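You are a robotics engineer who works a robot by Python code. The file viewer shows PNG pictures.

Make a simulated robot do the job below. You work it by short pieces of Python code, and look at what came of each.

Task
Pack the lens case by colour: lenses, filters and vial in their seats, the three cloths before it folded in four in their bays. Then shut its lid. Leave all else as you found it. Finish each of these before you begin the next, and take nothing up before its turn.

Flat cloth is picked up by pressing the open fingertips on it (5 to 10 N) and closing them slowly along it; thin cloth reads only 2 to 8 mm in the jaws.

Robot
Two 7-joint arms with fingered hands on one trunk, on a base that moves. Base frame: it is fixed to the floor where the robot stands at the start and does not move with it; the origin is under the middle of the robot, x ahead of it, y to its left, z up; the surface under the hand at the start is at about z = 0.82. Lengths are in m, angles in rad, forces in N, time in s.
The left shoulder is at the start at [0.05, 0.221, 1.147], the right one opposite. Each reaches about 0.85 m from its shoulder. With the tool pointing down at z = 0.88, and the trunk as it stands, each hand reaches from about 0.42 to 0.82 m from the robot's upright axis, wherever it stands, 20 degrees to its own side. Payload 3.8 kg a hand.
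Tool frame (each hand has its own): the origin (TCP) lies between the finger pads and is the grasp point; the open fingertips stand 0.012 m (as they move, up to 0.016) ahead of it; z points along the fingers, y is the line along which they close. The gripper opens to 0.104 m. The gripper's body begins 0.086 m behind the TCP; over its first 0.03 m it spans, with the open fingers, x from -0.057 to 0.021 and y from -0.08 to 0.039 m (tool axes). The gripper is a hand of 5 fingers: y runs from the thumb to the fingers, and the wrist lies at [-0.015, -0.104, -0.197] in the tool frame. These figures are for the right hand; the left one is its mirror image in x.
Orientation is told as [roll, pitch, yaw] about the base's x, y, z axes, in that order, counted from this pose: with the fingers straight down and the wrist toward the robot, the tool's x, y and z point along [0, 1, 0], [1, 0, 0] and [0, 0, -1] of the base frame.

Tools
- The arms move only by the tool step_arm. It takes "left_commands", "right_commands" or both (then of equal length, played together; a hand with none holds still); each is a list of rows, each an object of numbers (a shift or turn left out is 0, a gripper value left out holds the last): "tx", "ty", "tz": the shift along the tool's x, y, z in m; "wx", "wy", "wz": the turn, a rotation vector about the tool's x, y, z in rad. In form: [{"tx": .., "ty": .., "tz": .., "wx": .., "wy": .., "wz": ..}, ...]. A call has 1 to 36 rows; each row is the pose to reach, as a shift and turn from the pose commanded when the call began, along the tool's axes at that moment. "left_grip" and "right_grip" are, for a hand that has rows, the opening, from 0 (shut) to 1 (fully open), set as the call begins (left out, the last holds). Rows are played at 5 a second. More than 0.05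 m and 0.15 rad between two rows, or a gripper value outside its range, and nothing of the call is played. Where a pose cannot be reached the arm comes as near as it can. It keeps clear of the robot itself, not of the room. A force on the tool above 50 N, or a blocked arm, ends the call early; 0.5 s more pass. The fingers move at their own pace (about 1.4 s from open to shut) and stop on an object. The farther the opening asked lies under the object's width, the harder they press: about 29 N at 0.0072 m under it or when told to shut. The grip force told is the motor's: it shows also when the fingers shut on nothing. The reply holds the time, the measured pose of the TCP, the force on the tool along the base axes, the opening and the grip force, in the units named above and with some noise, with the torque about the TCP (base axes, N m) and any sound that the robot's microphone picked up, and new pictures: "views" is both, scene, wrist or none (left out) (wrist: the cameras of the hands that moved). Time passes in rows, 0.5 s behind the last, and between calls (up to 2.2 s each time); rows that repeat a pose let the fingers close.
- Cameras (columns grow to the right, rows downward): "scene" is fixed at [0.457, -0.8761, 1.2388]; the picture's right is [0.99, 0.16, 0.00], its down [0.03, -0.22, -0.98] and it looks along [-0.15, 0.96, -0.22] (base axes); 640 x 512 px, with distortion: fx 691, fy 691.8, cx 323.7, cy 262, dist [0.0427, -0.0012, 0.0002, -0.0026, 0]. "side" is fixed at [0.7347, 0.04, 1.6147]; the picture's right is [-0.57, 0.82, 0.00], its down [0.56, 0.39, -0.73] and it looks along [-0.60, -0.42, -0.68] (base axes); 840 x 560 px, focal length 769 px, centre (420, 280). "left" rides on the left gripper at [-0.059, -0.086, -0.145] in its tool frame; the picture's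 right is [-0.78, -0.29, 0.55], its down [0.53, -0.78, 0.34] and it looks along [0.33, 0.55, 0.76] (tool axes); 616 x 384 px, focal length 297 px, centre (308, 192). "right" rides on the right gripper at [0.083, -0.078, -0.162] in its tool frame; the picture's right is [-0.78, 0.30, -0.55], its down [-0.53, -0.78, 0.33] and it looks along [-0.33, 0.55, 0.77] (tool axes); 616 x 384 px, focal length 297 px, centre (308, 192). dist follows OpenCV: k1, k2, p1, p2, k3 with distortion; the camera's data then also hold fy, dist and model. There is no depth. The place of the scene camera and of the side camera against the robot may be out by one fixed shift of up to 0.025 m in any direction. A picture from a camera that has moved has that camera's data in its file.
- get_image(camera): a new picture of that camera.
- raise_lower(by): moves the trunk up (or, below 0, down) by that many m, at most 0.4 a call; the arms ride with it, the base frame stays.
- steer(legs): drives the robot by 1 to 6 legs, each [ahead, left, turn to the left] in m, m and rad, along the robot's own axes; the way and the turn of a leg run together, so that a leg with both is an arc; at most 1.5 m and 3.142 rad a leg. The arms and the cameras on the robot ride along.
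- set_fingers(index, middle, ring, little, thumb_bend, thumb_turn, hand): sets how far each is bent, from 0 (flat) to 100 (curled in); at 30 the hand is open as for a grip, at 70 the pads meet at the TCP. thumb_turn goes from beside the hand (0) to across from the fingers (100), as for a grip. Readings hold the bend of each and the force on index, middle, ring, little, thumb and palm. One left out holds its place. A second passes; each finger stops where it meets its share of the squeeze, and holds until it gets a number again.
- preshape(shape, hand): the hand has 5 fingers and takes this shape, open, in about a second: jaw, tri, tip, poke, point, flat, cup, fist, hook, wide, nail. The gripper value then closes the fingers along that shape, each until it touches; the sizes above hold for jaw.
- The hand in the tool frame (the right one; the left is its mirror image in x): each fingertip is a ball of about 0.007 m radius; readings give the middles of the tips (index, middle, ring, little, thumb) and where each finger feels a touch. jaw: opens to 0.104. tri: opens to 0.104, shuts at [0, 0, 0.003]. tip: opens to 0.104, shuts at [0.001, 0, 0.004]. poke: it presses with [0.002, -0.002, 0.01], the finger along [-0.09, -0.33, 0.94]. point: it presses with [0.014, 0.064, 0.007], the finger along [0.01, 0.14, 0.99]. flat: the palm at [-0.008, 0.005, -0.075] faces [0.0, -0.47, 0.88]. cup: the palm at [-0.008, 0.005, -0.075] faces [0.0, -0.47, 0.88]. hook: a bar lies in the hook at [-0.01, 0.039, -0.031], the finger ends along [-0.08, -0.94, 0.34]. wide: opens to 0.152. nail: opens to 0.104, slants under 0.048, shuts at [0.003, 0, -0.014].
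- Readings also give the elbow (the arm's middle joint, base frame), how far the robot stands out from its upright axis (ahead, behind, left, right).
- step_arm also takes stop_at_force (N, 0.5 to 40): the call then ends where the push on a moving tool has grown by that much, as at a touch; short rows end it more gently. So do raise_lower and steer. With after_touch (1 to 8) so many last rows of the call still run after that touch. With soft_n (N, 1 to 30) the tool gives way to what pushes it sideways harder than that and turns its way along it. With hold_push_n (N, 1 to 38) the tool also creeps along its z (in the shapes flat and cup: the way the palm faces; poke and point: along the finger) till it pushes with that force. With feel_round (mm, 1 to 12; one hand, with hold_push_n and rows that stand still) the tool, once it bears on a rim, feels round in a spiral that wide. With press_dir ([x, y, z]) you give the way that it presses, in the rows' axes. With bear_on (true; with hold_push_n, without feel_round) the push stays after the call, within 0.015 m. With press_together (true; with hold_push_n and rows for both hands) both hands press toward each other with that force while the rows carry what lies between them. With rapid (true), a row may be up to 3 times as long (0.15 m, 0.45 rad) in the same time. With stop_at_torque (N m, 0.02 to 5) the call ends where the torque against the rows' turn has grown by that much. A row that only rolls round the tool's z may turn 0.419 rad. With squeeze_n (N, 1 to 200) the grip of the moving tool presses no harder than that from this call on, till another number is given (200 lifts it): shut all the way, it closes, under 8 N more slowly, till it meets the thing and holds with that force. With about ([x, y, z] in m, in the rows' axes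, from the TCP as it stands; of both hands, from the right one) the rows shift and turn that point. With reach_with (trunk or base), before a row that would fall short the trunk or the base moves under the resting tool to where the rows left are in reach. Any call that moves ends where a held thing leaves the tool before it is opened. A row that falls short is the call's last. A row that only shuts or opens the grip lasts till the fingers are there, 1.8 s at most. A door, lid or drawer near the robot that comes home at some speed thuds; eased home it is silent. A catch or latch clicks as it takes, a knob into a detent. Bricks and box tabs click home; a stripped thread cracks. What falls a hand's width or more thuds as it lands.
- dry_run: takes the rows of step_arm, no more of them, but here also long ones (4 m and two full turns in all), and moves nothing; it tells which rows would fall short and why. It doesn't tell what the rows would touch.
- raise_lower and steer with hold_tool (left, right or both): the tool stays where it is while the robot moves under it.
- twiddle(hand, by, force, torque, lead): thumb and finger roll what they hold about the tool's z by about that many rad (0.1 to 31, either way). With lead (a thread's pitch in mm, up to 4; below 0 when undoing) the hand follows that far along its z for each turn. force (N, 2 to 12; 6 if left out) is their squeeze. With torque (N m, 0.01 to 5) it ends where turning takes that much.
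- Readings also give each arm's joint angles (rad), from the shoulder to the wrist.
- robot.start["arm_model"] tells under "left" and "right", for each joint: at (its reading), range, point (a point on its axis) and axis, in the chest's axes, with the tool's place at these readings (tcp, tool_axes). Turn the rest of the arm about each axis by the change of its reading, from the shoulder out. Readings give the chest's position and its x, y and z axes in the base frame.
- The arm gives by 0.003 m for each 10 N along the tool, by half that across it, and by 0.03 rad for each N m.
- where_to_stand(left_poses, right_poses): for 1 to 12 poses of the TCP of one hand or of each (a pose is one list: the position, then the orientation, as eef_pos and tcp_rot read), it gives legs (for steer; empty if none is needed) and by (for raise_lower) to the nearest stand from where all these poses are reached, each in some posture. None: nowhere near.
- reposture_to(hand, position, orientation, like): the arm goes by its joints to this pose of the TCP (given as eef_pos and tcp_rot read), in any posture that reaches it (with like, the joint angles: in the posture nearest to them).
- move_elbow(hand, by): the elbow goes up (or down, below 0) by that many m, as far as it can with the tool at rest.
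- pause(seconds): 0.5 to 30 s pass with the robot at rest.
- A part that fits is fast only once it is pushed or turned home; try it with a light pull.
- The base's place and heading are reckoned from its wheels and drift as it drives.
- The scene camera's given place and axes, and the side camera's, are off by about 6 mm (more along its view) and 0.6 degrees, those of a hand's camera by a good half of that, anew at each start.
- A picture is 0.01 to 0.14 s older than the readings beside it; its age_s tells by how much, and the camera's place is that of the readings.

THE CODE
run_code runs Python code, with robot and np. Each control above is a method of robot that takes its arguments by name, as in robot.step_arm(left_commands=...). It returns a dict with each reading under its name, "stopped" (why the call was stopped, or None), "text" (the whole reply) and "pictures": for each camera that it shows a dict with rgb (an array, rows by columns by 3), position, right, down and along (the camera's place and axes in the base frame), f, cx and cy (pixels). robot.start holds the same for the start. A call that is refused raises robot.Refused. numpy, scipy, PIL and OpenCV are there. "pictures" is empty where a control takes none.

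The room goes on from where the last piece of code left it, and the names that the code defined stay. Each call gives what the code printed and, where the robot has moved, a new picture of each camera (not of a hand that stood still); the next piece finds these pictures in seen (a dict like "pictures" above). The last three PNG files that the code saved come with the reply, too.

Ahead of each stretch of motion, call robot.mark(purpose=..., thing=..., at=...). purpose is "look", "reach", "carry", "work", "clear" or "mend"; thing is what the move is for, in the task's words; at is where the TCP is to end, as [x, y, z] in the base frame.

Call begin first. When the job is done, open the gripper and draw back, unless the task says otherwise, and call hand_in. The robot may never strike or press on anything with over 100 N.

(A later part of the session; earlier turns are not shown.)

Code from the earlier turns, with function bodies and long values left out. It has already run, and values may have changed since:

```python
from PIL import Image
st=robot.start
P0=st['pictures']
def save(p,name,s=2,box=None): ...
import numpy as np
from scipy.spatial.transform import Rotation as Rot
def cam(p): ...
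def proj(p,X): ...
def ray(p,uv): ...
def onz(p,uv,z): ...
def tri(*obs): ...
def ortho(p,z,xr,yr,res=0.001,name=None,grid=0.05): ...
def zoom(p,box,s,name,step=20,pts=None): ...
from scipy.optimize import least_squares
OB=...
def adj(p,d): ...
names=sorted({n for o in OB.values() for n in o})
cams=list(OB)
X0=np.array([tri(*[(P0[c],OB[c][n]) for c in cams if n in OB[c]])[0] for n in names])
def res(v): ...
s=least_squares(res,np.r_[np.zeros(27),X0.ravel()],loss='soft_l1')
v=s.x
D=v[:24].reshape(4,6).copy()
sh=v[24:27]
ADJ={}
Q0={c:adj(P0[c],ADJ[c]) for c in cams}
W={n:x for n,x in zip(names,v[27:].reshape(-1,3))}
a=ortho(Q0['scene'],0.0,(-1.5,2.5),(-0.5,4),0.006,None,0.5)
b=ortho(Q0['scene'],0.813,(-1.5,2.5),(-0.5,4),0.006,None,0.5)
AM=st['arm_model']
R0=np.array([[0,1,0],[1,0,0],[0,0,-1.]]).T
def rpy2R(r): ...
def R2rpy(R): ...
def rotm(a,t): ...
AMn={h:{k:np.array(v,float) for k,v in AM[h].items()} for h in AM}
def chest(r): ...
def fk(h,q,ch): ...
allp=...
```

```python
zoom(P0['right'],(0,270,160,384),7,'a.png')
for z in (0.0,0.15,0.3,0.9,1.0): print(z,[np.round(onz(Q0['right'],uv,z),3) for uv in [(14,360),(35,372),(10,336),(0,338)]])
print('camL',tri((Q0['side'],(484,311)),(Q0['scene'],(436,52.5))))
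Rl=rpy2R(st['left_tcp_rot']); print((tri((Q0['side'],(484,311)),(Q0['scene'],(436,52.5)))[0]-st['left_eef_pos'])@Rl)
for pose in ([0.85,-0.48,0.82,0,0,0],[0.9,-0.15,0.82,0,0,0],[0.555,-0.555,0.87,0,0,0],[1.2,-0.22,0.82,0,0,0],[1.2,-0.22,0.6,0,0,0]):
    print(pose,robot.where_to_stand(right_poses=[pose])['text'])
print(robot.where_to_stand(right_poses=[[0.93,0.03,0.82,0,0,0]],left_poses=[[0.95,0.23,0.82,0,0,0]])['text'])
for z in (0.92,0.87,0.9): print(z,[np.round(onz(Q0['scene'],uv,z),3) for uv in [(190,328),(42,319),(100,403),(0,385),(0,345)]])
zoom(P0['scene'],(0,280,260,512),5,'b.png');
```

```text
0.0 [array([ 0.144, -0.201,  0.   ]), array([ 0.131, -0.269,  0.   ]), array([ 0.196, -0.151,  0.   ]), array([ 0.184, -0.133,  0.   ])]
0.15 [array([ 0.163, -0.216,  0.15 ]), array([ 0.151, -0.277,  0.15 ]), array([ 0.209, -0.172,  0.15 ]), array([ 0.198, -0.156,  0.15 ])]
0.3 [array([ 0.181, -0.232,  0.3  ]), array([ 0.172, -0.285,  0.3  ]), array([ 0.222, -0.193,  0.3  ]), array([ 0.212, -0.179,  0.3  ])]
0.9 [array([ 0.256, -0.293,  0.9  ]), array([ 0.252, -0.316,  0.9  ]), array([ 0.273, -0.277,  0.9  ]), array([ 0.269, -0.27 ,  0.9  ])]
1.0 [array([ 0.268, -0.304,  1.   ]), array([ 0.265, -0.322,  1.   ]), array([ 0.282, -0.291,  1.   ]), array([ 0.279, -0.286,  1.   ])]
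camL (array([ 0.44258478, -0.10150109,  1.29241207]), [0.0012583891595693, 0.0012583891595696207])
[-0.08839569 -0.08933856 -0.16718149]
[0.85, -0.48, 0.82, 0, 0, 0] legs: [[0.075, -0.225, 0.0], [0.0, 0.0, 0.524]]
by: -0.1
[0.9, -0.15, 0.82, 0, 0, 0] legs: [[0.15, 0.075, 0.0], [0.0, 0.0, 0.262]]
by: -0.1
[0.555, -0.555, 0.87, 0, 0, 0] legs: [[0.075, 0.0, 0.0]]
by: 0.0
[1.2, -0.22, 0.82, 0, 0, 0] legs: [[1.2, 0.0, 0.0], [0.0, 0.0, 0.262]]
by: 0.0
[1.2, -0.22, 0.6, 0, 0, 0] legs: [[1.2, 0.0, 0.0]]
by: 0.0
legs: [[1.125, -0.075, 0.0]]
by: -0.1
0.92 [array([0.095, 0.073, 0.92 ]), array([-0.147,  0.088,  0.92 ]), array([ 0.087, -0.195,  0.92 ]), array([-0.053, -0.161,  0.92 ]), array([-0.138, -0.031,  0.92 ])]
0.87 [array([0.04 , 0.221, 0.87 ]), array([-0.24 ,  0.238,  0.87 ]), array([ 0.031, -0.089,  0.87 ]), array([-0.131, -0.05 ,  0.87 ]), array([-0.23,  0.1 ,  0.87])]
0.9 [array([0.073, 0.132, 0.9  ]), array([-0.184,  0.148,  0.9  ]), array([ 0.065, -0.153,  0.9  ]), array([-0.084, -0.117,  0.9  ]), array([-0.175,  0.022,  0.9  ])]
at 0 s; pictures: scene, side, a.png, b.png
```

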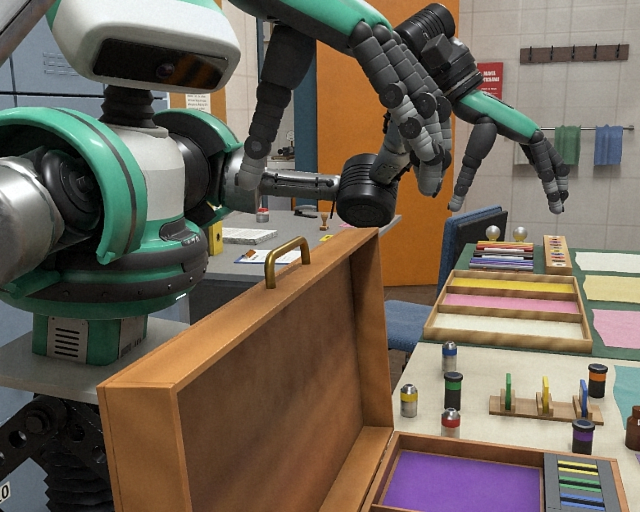

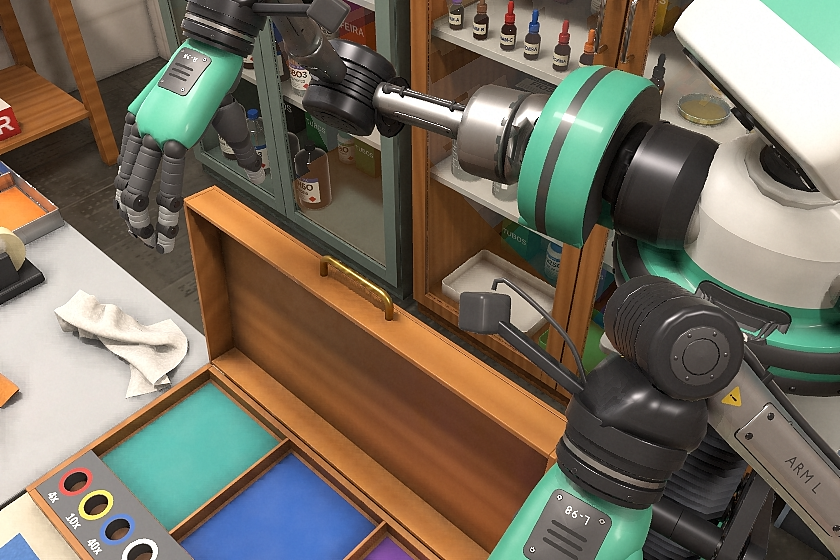

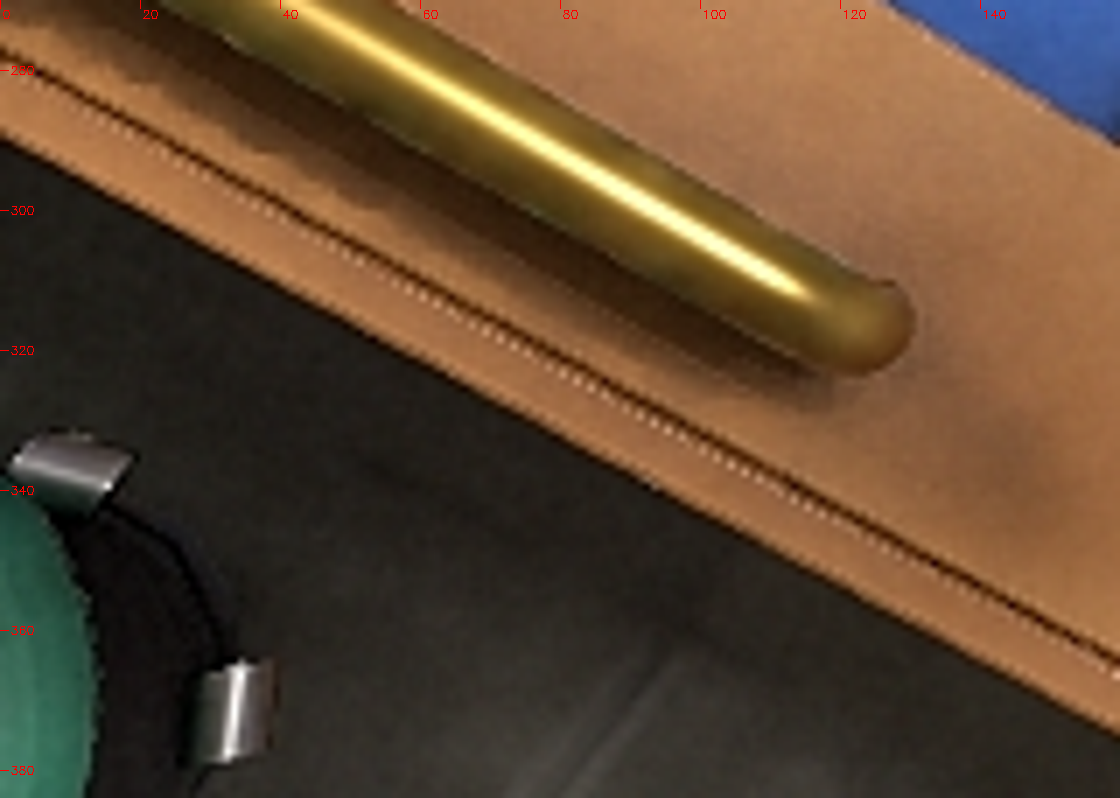

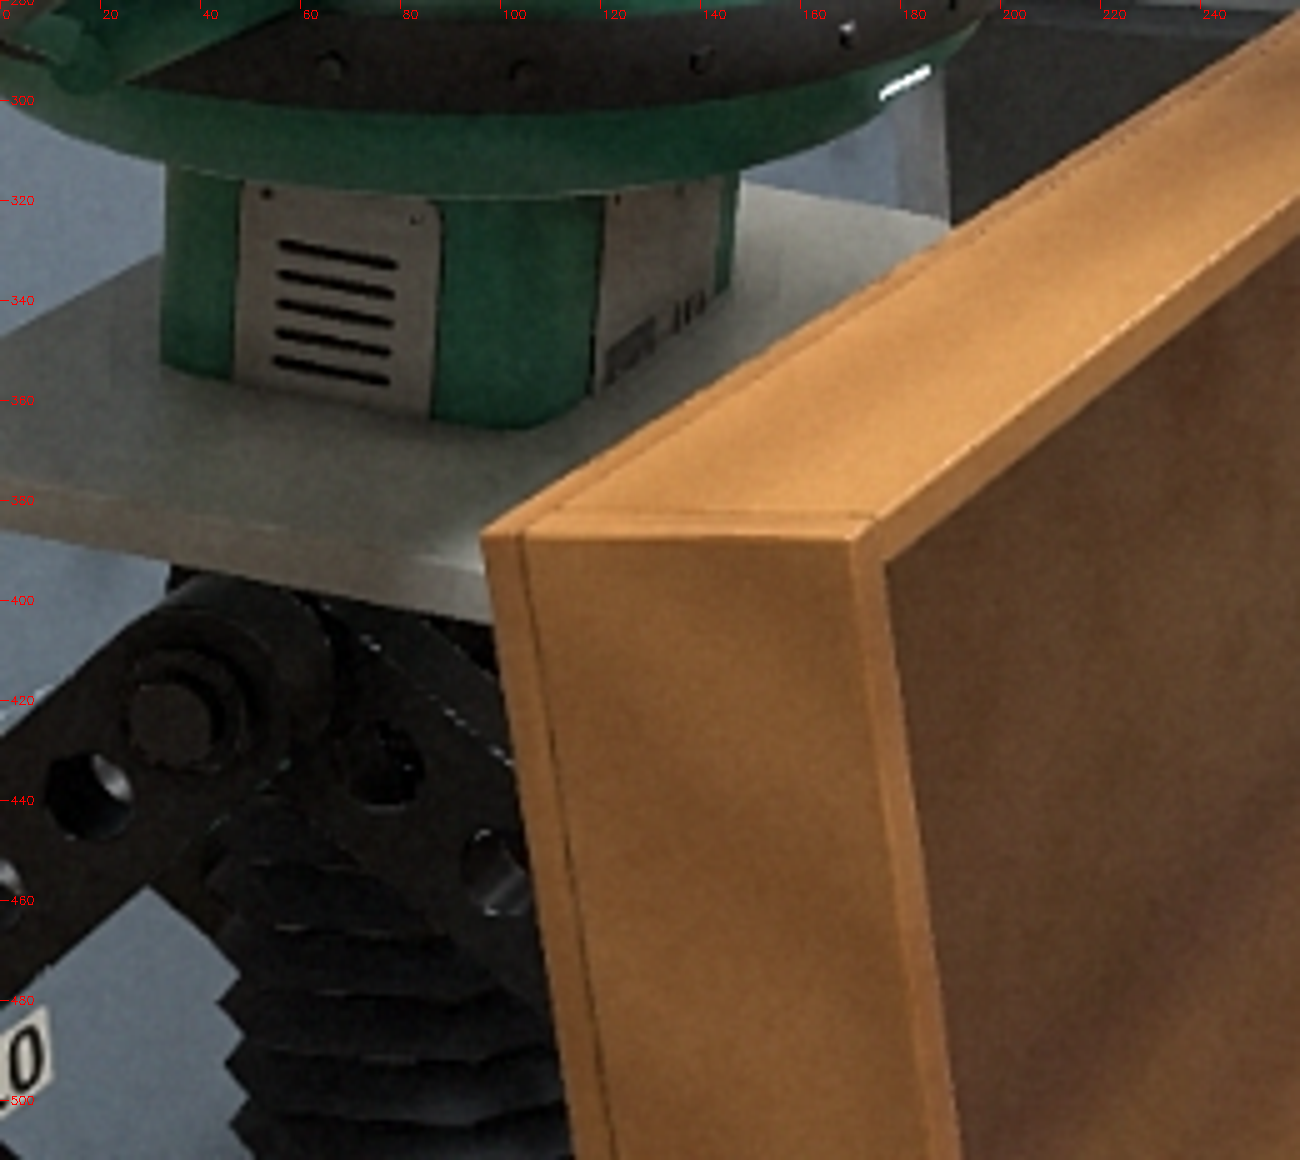

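```python
# case frame (u forward from hinge, v to the left)
TH=np.arctan2(*(W['FL']-W['BL'])[[1,0]]); TH=-0.1305
O=np.array([0.4056,-0.0624,0]); RC=rotm([0,0,1],TH)
def C2B(p): return O+np.asarray(p,float)@RC.T
def B2C(p): return (np.asarray(p,float)-O)@RC
for n in names: print(n,np.round(B2C(W[n]),4),end='; ')
LID=dict(ang=np.radians(95))
def boxd(P,lo,hi): 
    d=np.maximum(np.maximum(np.array(lo)-P,P-np.array(hi)),0); return np.linalg.norm(d,axis=-1)
def lid_dist(Pb):
    P=B2C(Pb)-np.array([0,0,0.843]); a=LID['ang']
    L=np.stack([P[...,0]*np.cos(a)+P[...,2]*np.sin(a),P[...,1],-P[...,0]*np.sin(a)+P[...,2]*np.cos(a)],-1)
    return np.minimum(boxd(L,[0,-0.503,0],[0.258,0,0.042]),boxd(L,[0.25,-0.305,0.014],[0.293,-0.198,0.028]))
def seg(a,b,r0,r1,n): 
    t=np.linspace(0,1,n)[:,None]; return np.hstack([a+(b-a)*t,r0+(r1-r0)*t])
def hand_spheres(h,p,R,op=0.04):
    m=1 if h=='right' else -1
    T=lambda x,y,z: p+R@np.array([m*x,y,z])
    S=[seg(T(-.015,-.105,-.197),T(-.015,-.05,-.125),0.048,0.042,4),
       seg(T(.002,-.035,-.112),T(.002,.022,-.085),0.024,0.02,3),seg(T(-.036,-.035,-.112),T(-.038,.02,-.085),0.024,0.02,3),
       seg(T(0,-.04,-.09),T(0,-op/2-.012,-.03),0.018,0.011,3),
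       seg(T(.008,.03,-.075),T(.006,op/2+.018,-.03),0.012,0.011,3),seg(T(-.043,.03,-.075),T(-.043,.058,-.025),0.012,0.011,3),
       np.r_[T(.108,-.082,-.184),0.026][None],np.r_[T(.06,-.08,-.17),0.015][None]]
    return np.vstack(S)
def arm_spheres(h,q,ch):
    p,R,pts,ax=fk(h,q,ch)
    up=(pts[2]-pts[1]); up/=np.linalg.norm(up)
    S=[np.r_[pts[1],0.10][None],seg(pts[2],pts[2]+up*0.03,0.055,0.055,2),seg(pts[2]+up*0.05,pts[1]+up*0.28,0.028,0.028,8),
       seg(pts[3]-ax[3]*0.02,pts[3]+ax[3]*0.02,0.055,0.055,2),seg(pts[3],pts[4],0.035,0.032,4),seg(pts[4],pts[5],0.032,0.035,9),
       seg(pts[5]-ax[5]*0.02,pts[5]+ax[5]*0.02,0.042,0.042,2)]
    return np.vstack(S+[hand_spheres(h,p,R)])
def clear(h,q,ch):
    S=arm_spheres(h,q,ch); d=lid_dist(S[:,:3])-S[:,3]; return d.min(),int(d.argmin())
def jac(h,q,ch):
    p,R,pts,ax=fk(h,q,ch); return p,R,np.vstack([np.cross(ax,p-pts).T,ax.T]),pts
def ik(h,q0,p,R,ch,it=40,mar=0.0):
    q=np.array(q0,float); lo,hi=AMn[h]['range'].T; lo=lo+mar;hi=hi-mar
    for i in range(it):
        pp,RR,J,_=jac(h,q,ch); e=np.r_[p-pp,0.3*Rot.from_matrix(R@RR.T).as_rotvec()]
        if np.linalg.norm(e)<2e-5: break
        J=J.copy(); J[3:]*=0.3; free=np.ones(7,bool)
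        for k in range(3):
            Jf=J*free; dq=Jf.T@np.linalg.solve(Jf@Jf.T+1e-4*np.eye(6),e)
            bad=((q>=hi-1e-9)&(dq>0))|((q<=lo+1e-9)&(dq<0))
            if not bad.any(): break
            free&=~bad
        n=np.abs(dq).max(); q=np.clip(q+dq*min(1,0.3/max(n,1e-9)),lo,hi)
    pp,RR,_,_=fk(h,q,ch); return q,np.linalg.norm(np.r_[p-pp,0.3*Rot.from_matrix(R@RR.T).as_rotvec()])
def family(h,q,p,R,ch,step=0.1,n=30):
    out=[q]
    for sg in(1,-1):
        qq=q.copy(); prev=None; part=[]
        for i in range(n):
            J=jac(h,qq,ch)[2]; nv=np.linalg.svd(J)[2][-1]
            if prev is None: nv*=sg*np.sign(nv[2] if abs(nv[2])>1e-6 else 1)
            elif nv@prev<0: nv=-nv
            prev=nv; q2=qq+nv*step; lo,hi=AMn[h]['range'].T
            if (q2<lo).any() or (q2>hi).any(): break
            qq,e=ik(h,q2,p,R,ch,8)
            if e>1e-3: break
            part.append(qq)
        out=out+part if sg>0 else part[::-1]+out
    return out
def mkch(u,v,head,z,pitch=0.1416):
    Rz=rotm([0,0,1],TH+head); b=C2B([u,v,0]); return b+Rz@np.array([0.011,0,z]),Rz@rotm([0,1,0],pitch)
def Ryaw(yaw,pitch=0,roll=0):  # yaw counted from the case's forward axis; pitch>0: fingers lean forward
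    return rotm([0,0,1],TH+yaw)@rotm([0,1,0],-pitch)@rotm([1,0,0],roll)@R0
# commanded pose read-out
def cmdpose(h):
    key=h+' fingertips at the last pose, as now bent (base frame)'
    f=lambda row: np.array(robot.dry_run(**{h+'_commands':[row]})[key])
    return f
f=cmdpose('left')
print()
try:
    a=f({'tx':1.9});b=f({'tx':-1.9}); print((a-b).mean(0)/3.8,Rl[:,0]); 
    a=f({'ty':1.9});b=f({'ty':-1.9}); print((a-b).mean(0)/3.8,Rl[:,1]); print(f({}))
except Exception as e: print('ERR',e)
print(robot.dry_run(left_commands=[{'tz':0.3,'ty':0.33}])['text'])
```

```text
BL [-0.      0.      0.8429]; FL [ 2.55e-01 -3.00e-04  8.43e-01]; FR [ 0.2555 -0.5031  0.8427]; b_f [ 0.2318 -0.1158  0.8445]; b_n [ 0.1912 -0.1162  0.8442]; blue [0.0345 0.3032 0.8606]; cb_nl [ 0.2947 -0.228   0.814 ]; cb_nr [ 0.2858 -0.4789  0.814 ]; cp_fr [ 0.544  -0.1701  0.814 ]; cp_nl [0.2872 0.0778 0.8142]; cp_nr [ 0.2927 -0.1725  0.8142]; ct_nr [0.2832 0.1476 0.8138]; d1_f [ 0.1758 -0.3337  0.8427]; fb_l [0.2305 0.1978 0.8582]; fb_r [0.2318 0.1593 0.8597]; fy_r [0.1825 0.1576 0.859 ]; green [0.0559 0.15   0.8652]; h_l [-0.0471 -0.2069  1.0996]; h_r [-0.0469 -0.2976  1.0998]; lid_ri [-0.023  -0.502   1.1019]; lid_ro [-0.0647 -0.5021  1.098 ]; pf_bl [ 0.0117 -0.0121  0.8237]; pf_fl [ 0.1721 -0.0122  0.8237]; purple [0.2239 0.0633 0.8537]; red [0.0629 0.0575 0.8536]; rk_fr [0.2568 0.1501 0.8191]; rk_nr [0.1077 0.1446 0.8186]; s_blue [ 0.2115 -0.3802  0.8445]; s_brown [ 0.2113 -0.1578  0.8445]; s_red [ 0.212  -0.4688  0.8445]; s_yellow [ 0.212  -0.4243  0.8444]; tf_fr [ 0.1723 -0.4916  0.8239]; white [ 0.4369 -0.1952  0.8678]; yellow [-4.000e-04  1.147e-01  8.572e-01]; yi_f [ 0.2316 -0.0459  0.8445]; yi_n [ 0.1912 -0.0461  0.8443]; yo_f [ 0.2322 -0.0242  0.8448]; yo_n [ 0.1912 -0.0239  0.8444]; 
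ERR 1.9 is not a number from -1.5 to 1.5
left hand would fall short: row 1 (row 1: the arm is stretched; short by 0.168 m and 0.0 rad; no clear posture reaches the last pose from here; it does with the base 0.2 m ahead and 0.0 to the left; with reach_with the robot looks for a place from which the rows are in reach)
left fingertips at the last pose, as now bent (base frame): [[0.919, -0.024, 0.821], [0.92, -0.008, 0.82], [0.921, 0.009, 0.824], [0.919, 0.025, 0.843], [0.802, -0.018, 0.823]]
at 0 s; pictures: scene, side
```

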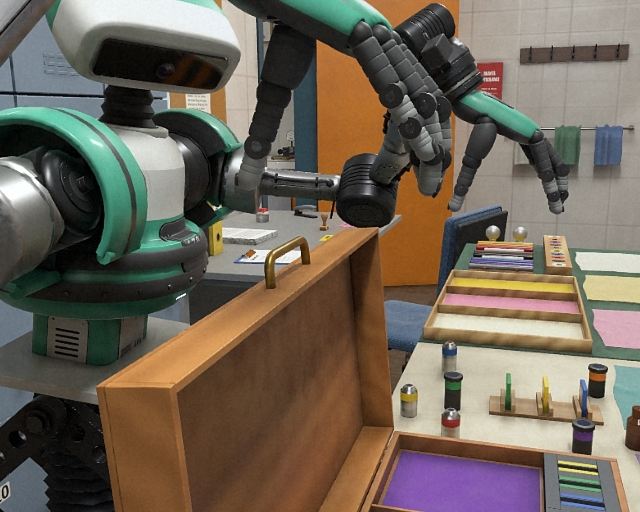

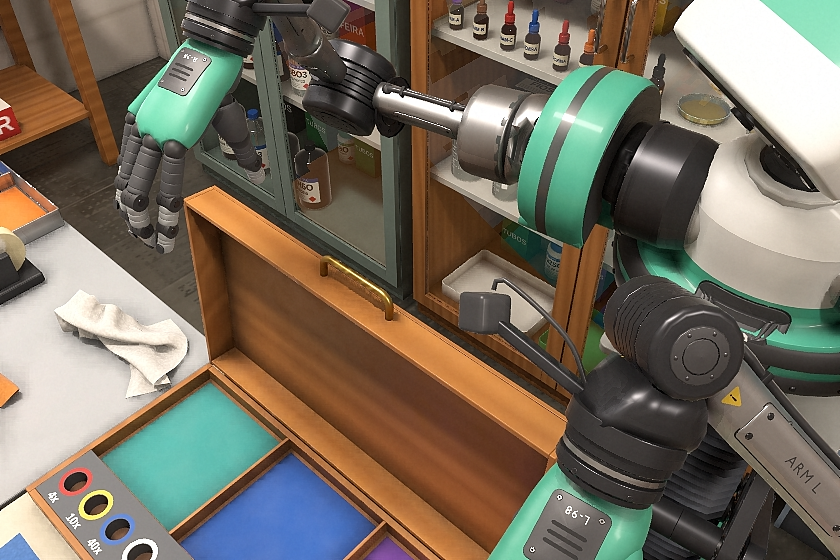

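```python
a=f({'tx':1.5});b=f({'tx':-1.5}); print((a-b).mean(0)/3,Rl[:,0]); 
a=f({'ty':1.5});b=f({'ty':-1.5}); print((a-b).mean(0)/3,Rl[:,1]); print(f({'tx':0}), np.array(st['left_fingertips'])@Rl.T+st['left_eef_pos'])
import time
TG={'red':(0.063,0.058),'yellow':(0,0.115),'green':(0.056,0.15),'blue':(0.034,0.303),'purple':(0.224,0.063),'orange':(0.255,0.248),'white':(0.437,-0.195),'s_red':(0.212,-0.469),'s_white':(0.212,-0.336),'s_brown':(0.212,-0.158),'s_fy':(0.212,-0.035)}
def survey(h,stand,yaws,tg=TG,z=0.845):
    ch=mkch(*stand); q0=np.array(st[h+'_joint angles'])
    seed=np.array([1.0,0.6,-0.8,1.3,0.5,-1.0,0.5]) if h=='left' else np.array([1.0,0.6,0.8,1.3,0.5,-1.0,0.5])
    for n,(u,v) in tg.items():
        s=''
        for y in yaws:
            p=C2B([u,v,z]);R=Ryaw(np.radians(y)); q,e=ik(h,q0,p,R,ch,80)
            if e>1e-3: q,e=ik(h,seed,p,R,ch,80)
            if e>1e-3: s+='   %4d: ------------'%y; continue
            F=family(h,q,p,R,ch,0.15,10); cl=[clear(h,k,ch)[0] for k in F]
            s+='   %4d: %4d..%4d(%d)'%(y,min(cl)*1e3,max(cl)*1e3,np.degrees(q[3]))
        print('%8s'%n,s)
t=time.time()
survey('left',(-0.31,-0.15,np.radians(-35),1.33),[0,-30,-60,-90,-120])
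print(time.time()-t)
survey('right',(-0.31,0.05,np.radians(30),1.33),[0,30,60,90,120])
```

```text
[ 0.00766667  1.         -0.00406667] [ 0.00699189  0.99996756 -0.00399998]
[ 1.         -0.00766667 -0.002     ] [ 0.9999735  -0.00699993 -0.002     ]
[[ 0.59  -0.021  1.122]
 [ 0.591 -0.004  1.121]
 [ 0.592  0.013  1.125]
 [ 0.589  0.028  1.144]
 [ 0.473 -0.014  1.123]] [[ 0.58945354 -0.02031367  1.12140743]
 [ 0.59186801 -0.0036347   1.12023604]
 [ 0.5922924   0.0127818   1.1249698 ]
 [ 0.59004066  0.02867223  1.14351121]
 [ 0.47289271 -0.01459405  1.12252102]]
     red       0:  -26.. -26(132)    -30:  -19.. -19(127)    -60:   50..  50(120)    -90:   51..  51(113)   -120:   39..  39(107)
  yellow       0:   -1..  -1(131)    -30:   65..  65(125)    -60:   69..  69(118)    -90:   61..  61(113)   -120:   33..  33(110)
   green       0:   15..  16(125)    -30:   72..  72(117)    -60:  124.. 124(109)    -90:  112.. 112(102)   -120:   91..  91(98)
    blue       0: ------------    -30:  141.. 141(92)    -60:  141.. 141(81)    -90:  115.. 141(74)   -120:  138.. 141(73)
  purple       0:  107.. 108(113)    -30:   89..  89(106)    -60:  106.. 106(95)    -90:  141.. 141(83)   -120:  136.. 141(72)
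  orange       0:  141.. 141(89)    -30:  141.. 141(76)    -60:   57.. 141(58)    -90:   96.. 141(34)   -120: ------------
   white       0:  -16.. 140(53)    -30:   -3.. 141(50)    -60:   59.. 111(26)    -90: ------------   -120: ------------
   s_red       0:  -47..  66(47)    -30:  -55..  78(61)    -60:  -55..  67(61)    -90:  -45..  93(47)   -120: ------------
 s_white       0:  -55..  68(85)    -30:  -51..  76(91)    -60:  -53..  67(88)    -90:  -55..  93(77)   -120:  -46.. 133(60)
 s_brown       0:  -32..  67(110)    -30:    5..  76(110)    -60:   49..  67(104)    -90:   32..  93(93)   -120:  -33.. 141(80)
    s_fy       0:   52..  67(116)    -30:   76..  76(113)    -60:   67..  67(104)    -90:  102.. 102(93)   -120:   42.. 141(81)
1.016634225845337
     red       0:  -55.. -12(124)     30:  -48.. -48(126)     60:  -34.. -23(124)     90:  -34.. -26(117)    120:  -55..  -2(108)
  yellow       0:  -55..  53(120)     30:  -54..   2(126)     60:  -53.. -34(126)     90:  -55.. -33(122)    120:  -55.. -26(114)
   green       0:  -55..  62(112)     30:  -55..  23(118)     60:  -55.. -10(118)     90:  -55..  10(112)    120:  -55..   5(102)
    blue       0:  -55..  81(84)     30:  -55..  97(94)     60:  -55..  79(97)     90:  -55..  88(93)    120:  -55..  89(81)
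  purple       0:  -55..  35(104)     30:  -55..  13(105)     60:  -55..  20(98)     90:  -55..  36(86)    120:  -55..  64(72)
  orange       0:  -55.. 107(69)     30:  -55.. 110(75)     60:  -55.. 108(71)     90:  -54..  98(57)    120:   45..  69(19)
   white       0:  -28..  36(57)     30:    0..  42(41)     60: ------------     90: ------------    120: ------------
   s_red       0:  -55.. -16(73)     30:  -55..  -3(54)     60: ------------     90: ------------    120: ------------
 s_white       0:  -55.. -24(98)     30:  -55.. -12(86)     60:  -55..  12(71)     90:  -55..  33(55)    120:  -28..  24(42)
 s_brown       0:  -33..  -9(113)     30:  -32..   3(107)     60:  -52..  31(97)     90:  -55..  32(84)    120:  -55..  24(73)
    s_fy       0:  -38.. -13(113)     30:  -33..   5(110)     60:  -33..  19(102)     90:  -55..  10(91)    120:  -55..  31(78)
at 0 s; pictures: scene, side
```

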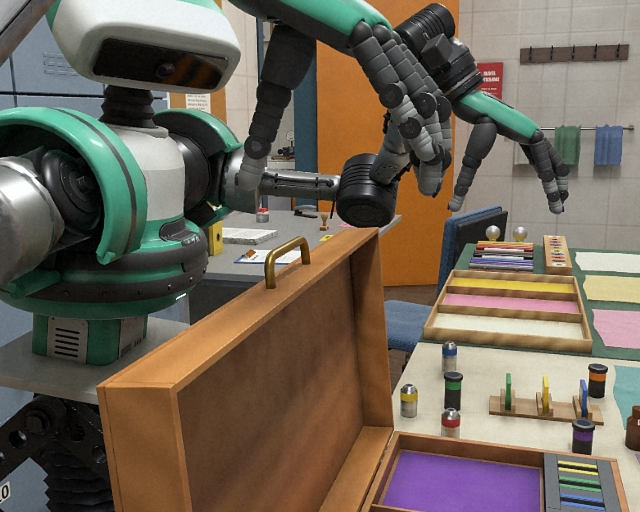

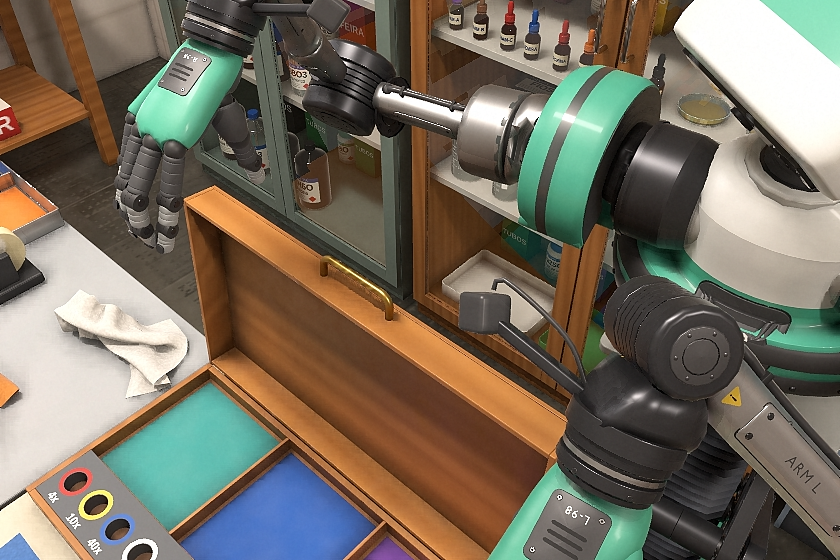

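```python
LOG=[]
def keep(r):
    global S
    S=r; LOG.append({k:v for k,v in r.items() if k!='pictures'}); return r
def brief(r,h='left'):
    print('t',r['t'],'stop',r['stopped'],'| uvz',np.round(B2C(r[h+'_eef_pos']),4),'rot',r[h+'_tcp_rot'],'F',r[h+'_contact_force'],'w',r[h+'_width'],'g',r[h+'_gripper_force'])
    print('   q',r[h+'_joint angles'],'elbow',np.round(B2C(r[h+'_elbow']),3),'lid clr %.3f(%d)'%clear(h,r[h+'_joint angles'],chest(r)),'chest',r['chest position'])
robot.mark(purpose='reach',thing='white 100x lens',at=[0.532,-0.014,1.315])
r=keep(robot.raise_lower(by=0.19)); print(r['text'])
```

```text
t: 2.9
left_eef_pos: [0.5321, -0.0144, 1.3138]
left_tcp_rot: [-0.004, 0.003, -0.007]
left_contact_force: [0.0, 0.0, 0.4]
left_ft_torque: [0.01, 0.03, 0.0]
left_width: 0.1036
left_gripper_force: 0.1
left_shape: jaw
left_bend: [30.0, 30.0, 30.0, 30.0, 30.0, 97.0]
left_finger forces: [0.1, 0.0, 0.0, 0.0, 0.1, 0.0]
left_fingertips: [[-0.0055, 0.0573, 0.0032], [0.0112, 0.0596, 0.0043], [0.0276, 0.0599, -0.0005], [0.0434, 0.0575, -0.0191], [-0.0006, -0.0593, 0.0023]]
left_joint angles: [1.279, -0.01, -0.653, 1.478, 0.398, -1.976, 0.721]
left_elbow: [0.297, 0.2003, 1.283]
right_eef_pos: [0.3881, -0.421, 1.382]
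right_tcp_rot: [0.011, 0.0, 0.005]
right_contact_force: [-0.1, 0.3, -0.1]
right_ft_torque: [-0.04, -0.02, -0.02]
right_width: 0.1036
right_gripper_force: 0.0
right_shape: jaw
right_bend: [30.0, 30.0, 30.0, 30.0, 30.0, 97.0]
right_finger forces: [0.0, 0.0, 0.0, 0.0, 0.1, 0.0]
right_fingertips: [[0.0061, 0.0581, 0.0028], [-0.0111, 0.0589, 0.0039], [-0.0276, 0.0591, 0.0009], [-0.0432, 0.0567, -0.0186], [0.0, -0.0592, 0.0018]]
right_joint angles: [0.468, 1.7, 0.169, 1.861, 1.698, -1.517, 0.311]
right_elbow: [0.019, -0.51, 1.397]
trunk travel left (down, up): [-0.415, 0.041]
robot x, y, heading: [0.0012, -0.0004, -0.001]
stands out: [0.61, 0.32, 0.29, 0.58]
chest position: [-0.028, -0.0004, 1.3458]
chest axes: [[1.0, 0.0, -0.0057], [0.0, 1.0, 0.0003], [0.0057, -0.0003, 1.0]]
at 3 s; pictures: scene, right, left, side
```

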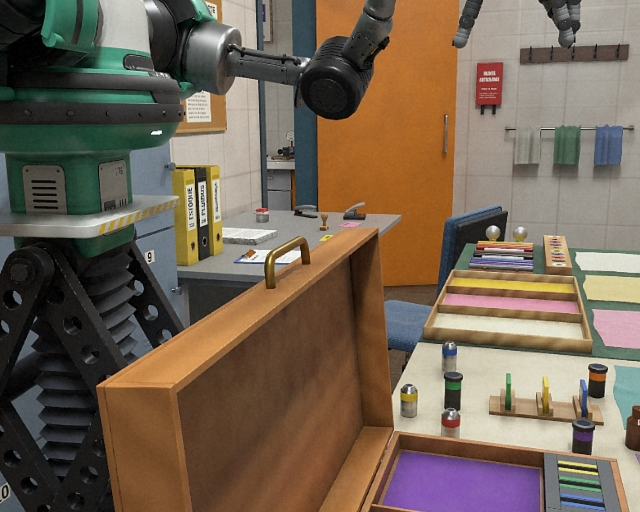

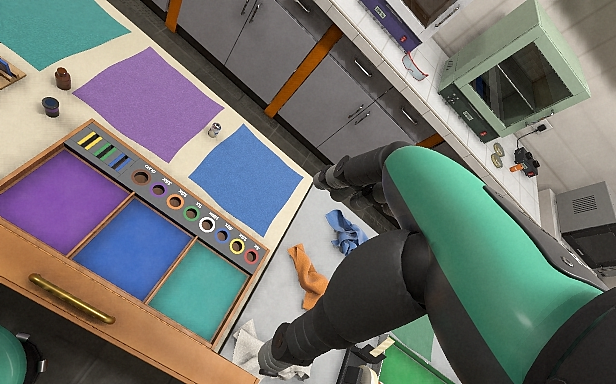

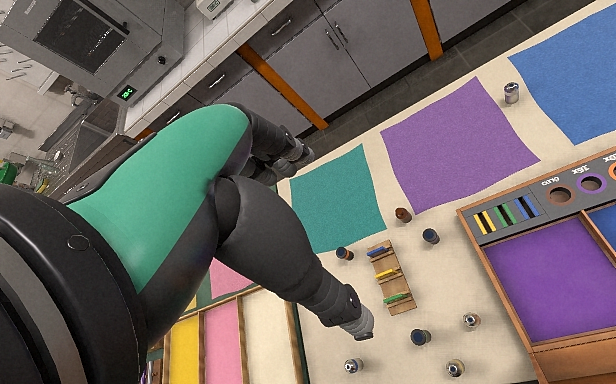

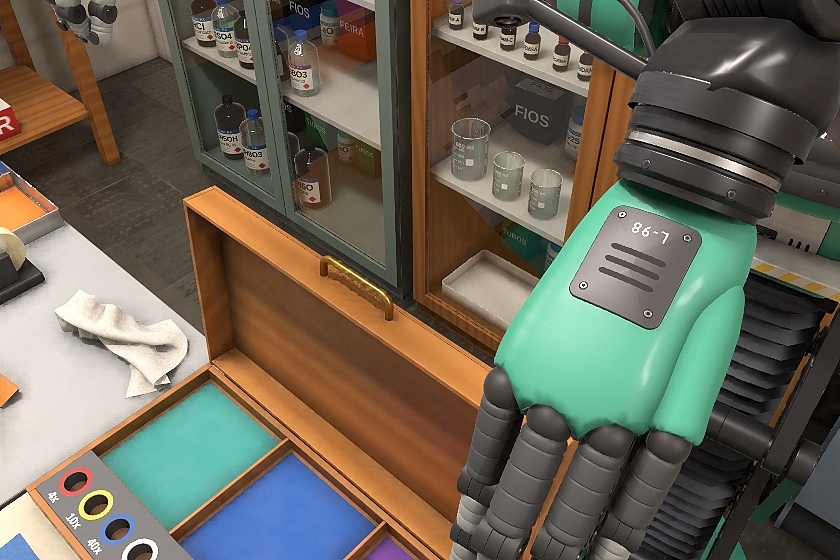

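```python
P1={k:v for k,v in seen.items()}
def ony(p,uv,y):
    c,d=ray(p,uv); return c+d*(y-c[1])/d[1]
sc=adj(P1['scene'],ADJ['scene'])
print(ony(sc,(76,222),-0.145),ony(sc,(178,197),0.145),ony(sc,(130,375),-0.11),ony(sc,(185,340),0.11),ony(sc,(190,100),0.0))
for v in (0.27,-0.05,-0.35):
    for u in (0.45,0.5,0.55,0.6,0.65):
        p=C2B([u,v,0.82]); w=robot.where_to_stand(right_poses=[[*map(float,p),0,0,TH]])
        L=w.get('legs')
        if L: print(v,u,'stand uv',np.round(B2C([L[0][0],L[0][1],0])[:2],3),L,w.get('by'))
        else: print(v,u,w['text'])
ortho(P1['left'],0.814,(0.3,1.05),(-0.7,0.45),0.0008,'o_l.png');
```

```text
[ 0.04987307 -0.145       1.11286426] [0.05993034 0.145      1.10467388] [ 0.08392346 -0.11        0.9186902 ] [0.07232575 0.11       0.88778192] [0.13805256 0.         1.24668642]
0.27 0.45 stand uv [-0.271  0.103] [[0.15, 0.075, 0.0], [0.0, 0.0, 0.524]] -0.3
0.27 0.5 stand uv [-0.281  0.177] [[0.15, 0.15, 0.0], [0.0, 0.0, 0.524]] -0.3
0.27 0.55 stand uv [-0.271  0.103] [[0.15, 0.075, 0.0], [0.0, 0.0, 1.047]] -0.3
0.27 0.6 stand uv [-0.197  0.113] [[0.225, 0.075, 0.0], [0.0, 0.0, 1.047]] -0.2
0.27 0.65 stand uv [-0.197  0.113] [[0.225, 0.075, 0.0], [0.0, 0.0, 1.047]] -0.2
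-0.05 0.45 stand uv [-0.262  0.029] [[0.15, 0.0, 0.0]] -0.3
-0.05 0.5 stand uv [-0.271  0.103] [[0.15, 0.075, 0.0], [0.0, 0.0, 0.262]] -0.3
-0.05 0.55 stand uv [-0.271  0.103] [[0.15, 0.075, 0.0], [0.0, 0.0, 0.524]] -0.3
-0.05 0.6 stand uv [-0.197  0.113] [[0.225, 0.075, 0.0], [0.0, 0.0, 1.047]] -0.2
-0.05 0.65 stand uv [-0.197  0.113] [[0.225, 0.075, 0.0], [0.0, 0.0, 1.047]] -0.2
-0.35 0.45 stand uv [-0.316 -0.13 ] [[0.075, -0.15, 0.0], [0.0, 0.0, 0.262]] -0.3
-0.35 0.5 stand uv [-0.307 -0.204] [[0.075, -0.225, 0.0], [0.0, 0.0, 0.524]] -0.3
-0.35 0.55 stand uv [-0.297 -0.279] [[0.075, -0.3, 0.0], [0.0, 0.0, 1.047]] -0.3
-0.35 0.6 stand uv [ 0.819 -0.132] [[1.2, -0.3, 0.0]] 0.0
-0.35 0.65 stand uv [ 0.819 -0.132] [[1.2, -0.3, 0.0]] 0.0
at 3 s; pictures: scene, side, o_l.png
```

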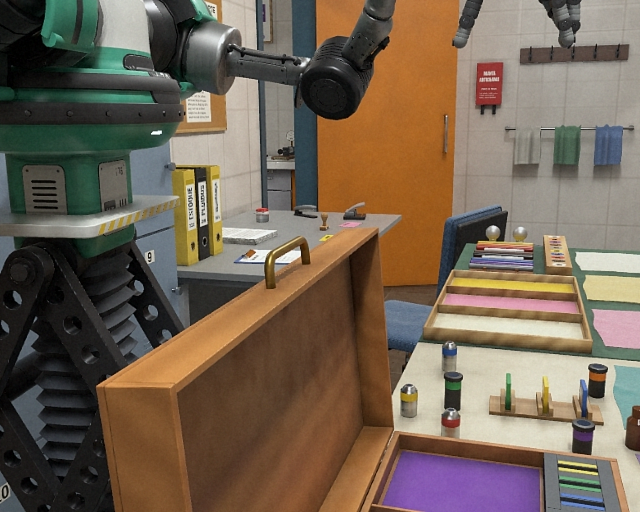

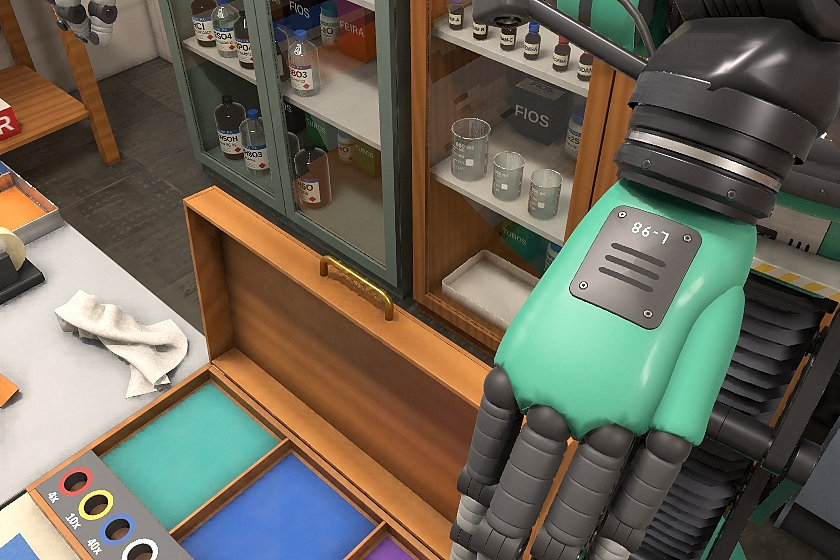

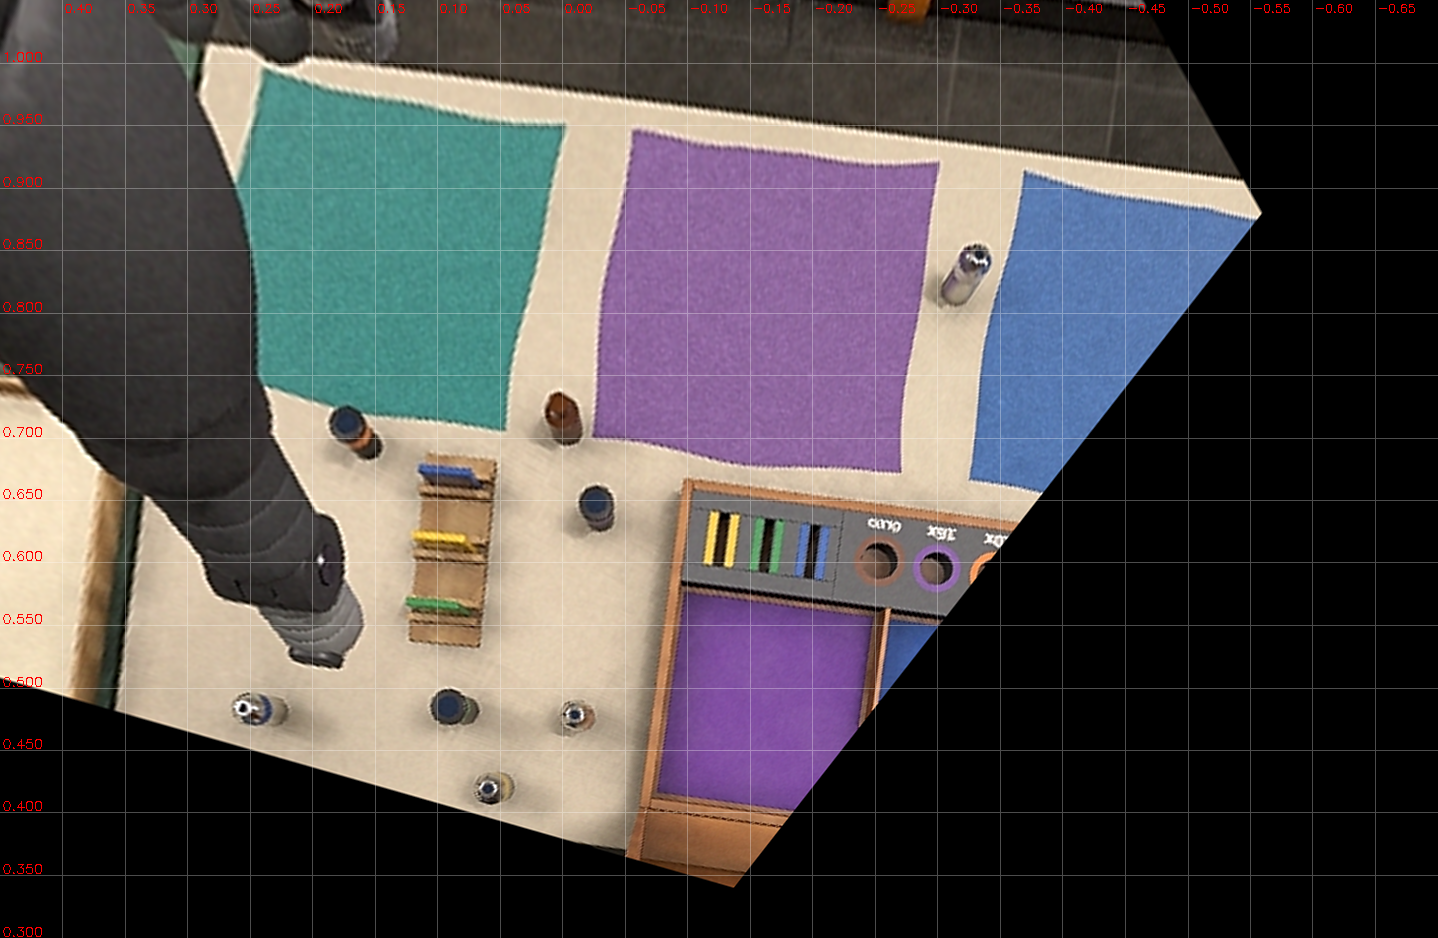

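```python
def mkch(u,v,head,z):
    s=(1.3458-z)/(1.3458-1.1524); pitch=0.0057+s*(0.1416-0.0057); x=-0.028+s*0.039
    Rz=rotm([0,0,1],TH+head); b=C2B([u,v,0]); return b+Rz@np.array([x,0,z]),Rz@rotm([0,1,0],pitch)
u0,v0,_=B2C([0.0012,-0.0004,0])
for h in('left','right'):
    q=np.array(st[h+'_joint angles'])
    for t in np.linspace(0,1,20):
        q,e=ik(h,q,np.array(st[h+'_eef_pos'])+[0,0,0.189*t],rpy2R(st[h+'_tcp_rot']),mkch(u0,v0,-TH,1.1524+t*0.1934))
    print(h,np.round(q,3),S[h+'_joint angles'])
survey('left',(-0.30,-0.15,np.radians(-45),1.346),[0,-30,-45,-60,-90,-120])
survey('left',(-0.30,-0.12,np.radians(-55),1.346),[0,-30,-45,-60,-90,-120])
```

```text
left [ 1.409  0.131 -0.855  1.484  0.665 -1.887  0.883] [1.279, -0.01, -0.653, 1.478, 0.398, -1.976, 0.721]
right [ 0.368  1.648  0.305  1.864  1.658 -1.57   0.318] [0.468, 1.7, 0.169, 1.861, 1.698, -1.517, 0.311]
     red       0:  -26.. -26(127)    -30:  -19.. -19(123)    -45:   15..  15(120)    -60:   50..  50(116)    -90:   51..  51(109)   -120:   39..  39(104)
  yellow       0:   -1..  -1(126)    -30:   65..  65(121)    -45:   76..  76(117)    -60:   69..  69(114)    -90:   61..  61(110)   -120:   33..  33(107)
   green       0:   15..  16(121)    -30:   72..  72(113)    -45:  107.. 107(109)    -60:  124.. 124(105)    -90:  112.. 112(99)   -120:   91..  91(95)
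    blue       0: ------------    -30: ------------    -45: ------------    -60:  159.. 159(77)    -90:   94.. 159(70)   -120:  130.. 159(68)
  purple       0:  108.. 108(110)    -30:   89..  89(103)    -45: ------------    -60:  106.. 106(93)    -90:  159.. 159(80)   -120:    4.. 159(69)
  orange       0:  159.. 159(86)    -30:  159.. 159(72)    -45:  159.. 159(63)    -60:  159.. 159(53)    -90:  112.. 159(24)   -120: ------------
   white       0:   -3.. 154(50)    -30:   11.. 156(48)    -45:   36.. 140(40)    -60:   86.. 114(19)    -90: ------------   -120: ------------
   s_red       0:  -38..  66(44)    -30:  -55..  78(59)    -45:  -55..  67(60)    -60:  -55..  67(59)    -90:  -27..  93(44)   -120: ------------
 s_white       0:  -55..  68(83)    -30:  -55..  76(89)    -45:  -48..  67(88)    -60:  -52..  67(86)    -90:  -55..  93(75)   -120:  -36.. 145(58)
 s_brown       0:    6..  69(107)    -30:   40..  76(108)    -45:   67..  67(105)    -60:   67..  67(102)    -90:   63..  93(91)   -120:  -14.. 149(78)
    s_fy       0:   65..  69(113)    -30:   76..  76(110)    -45:   67..  67(106)    -60:   67..  67(101)    -90:  102.. 102(90)   -120:  159.. 159(79)
     red       0:  -26.. -26(129)    -30:  -19.. -19(124)    -45:   15..  15(121)    -60:   50..  50(118)    -90:   51..  51(112)   -120:   39..  39(108)
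  yellow       0:   -1..  -1(126)    -30:   65..  65(121)    -45:   76..  76(118)    -60:   69..  69(116)    -90:   61..  61(111)   -120:   33..  33(110)
   green       0: ------------    -30:   72..  72(115)    -45:  107.. 107(111)    -60:  124.. 124(107)    -90:  112.. 112(101)   -120:   91..  91(98)
    blue       0: ------------    -30: ------------    -45: ------------    -60: ------------    -90: ------------   -120:  135.. 154(72)
  purple       0:  108.. 108(113)    -30:   89..  89(107)    -45:   88..  88(102)    -60:  106.. 106(97)    -90:    0.. 154(85)   -120:   -4.. 154(76)
  orange       0:  154.. 154(89)    -30:  154.. 154(77)    -45:  154.. 154(68)    -60:  154.. 154(59)    -90:   87.. 154(39)   -120: ------------
   white       0:    1.. 154(59)    -30:   16.. 154(58)    -45:   33.. 154(52)    -60:   56.. 154(41)    -90: ------------   -120: ------------
   s_red       0:  -41..  67(50)    -30:  -55..  78(63)    -45:  -55..  67(65)    -60:  -55..  67(64)    -90:  -34..  93(52)   -120: ------------
 s_white       0:  -55..  69(86)    -30:  -51..  76(92)    -45:  -45..  67(92)    -60:  -38..  67(90)    -90:  -40..  93(81)   -120:  -24.. 149(65)
 s_brown       0:   62..  70(111)    -30:   76..  76(111)    -45:   67..  67(109)    -60:   67..  67(106)    -90:   93..  93(96)   -120:   56.. 149(84)
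    s_fy       0:   70..  71(117)    -30:   76..  76(113)    -45:   67..  67(110)    -60:   67..  67(105)    -90:  102.. 102(95)   -120:  154.. 154(85)
at 3 s; pictures: none, as the robot has not moved
```

```python
sd=adj(P1['side'],ADJ['side'])
for uv in [(205,178),(300,240),(400,310),(420,318),(490,365)]: print(uv,np.round(B2C(onz(sd,uv,0)),3))
zoom(P1['side'],(150,100,550,400),3.5,'a.png');zoom(P1['scene'],(0,0,320,512),2.5,'b.png');
```

```text
(205, 178) [-0.843 -1.958  0.   ]
(300, 240) [-0.846 -1.442  0.   ]
(400, 310) [-0.834 -0.978  0.   ]
(420, 318) [-0.85  -0.913  0.   ]
(490, 365) [-0.848 -0.648  0.   ]
at 3 s; pictures: a.png, b.png
```

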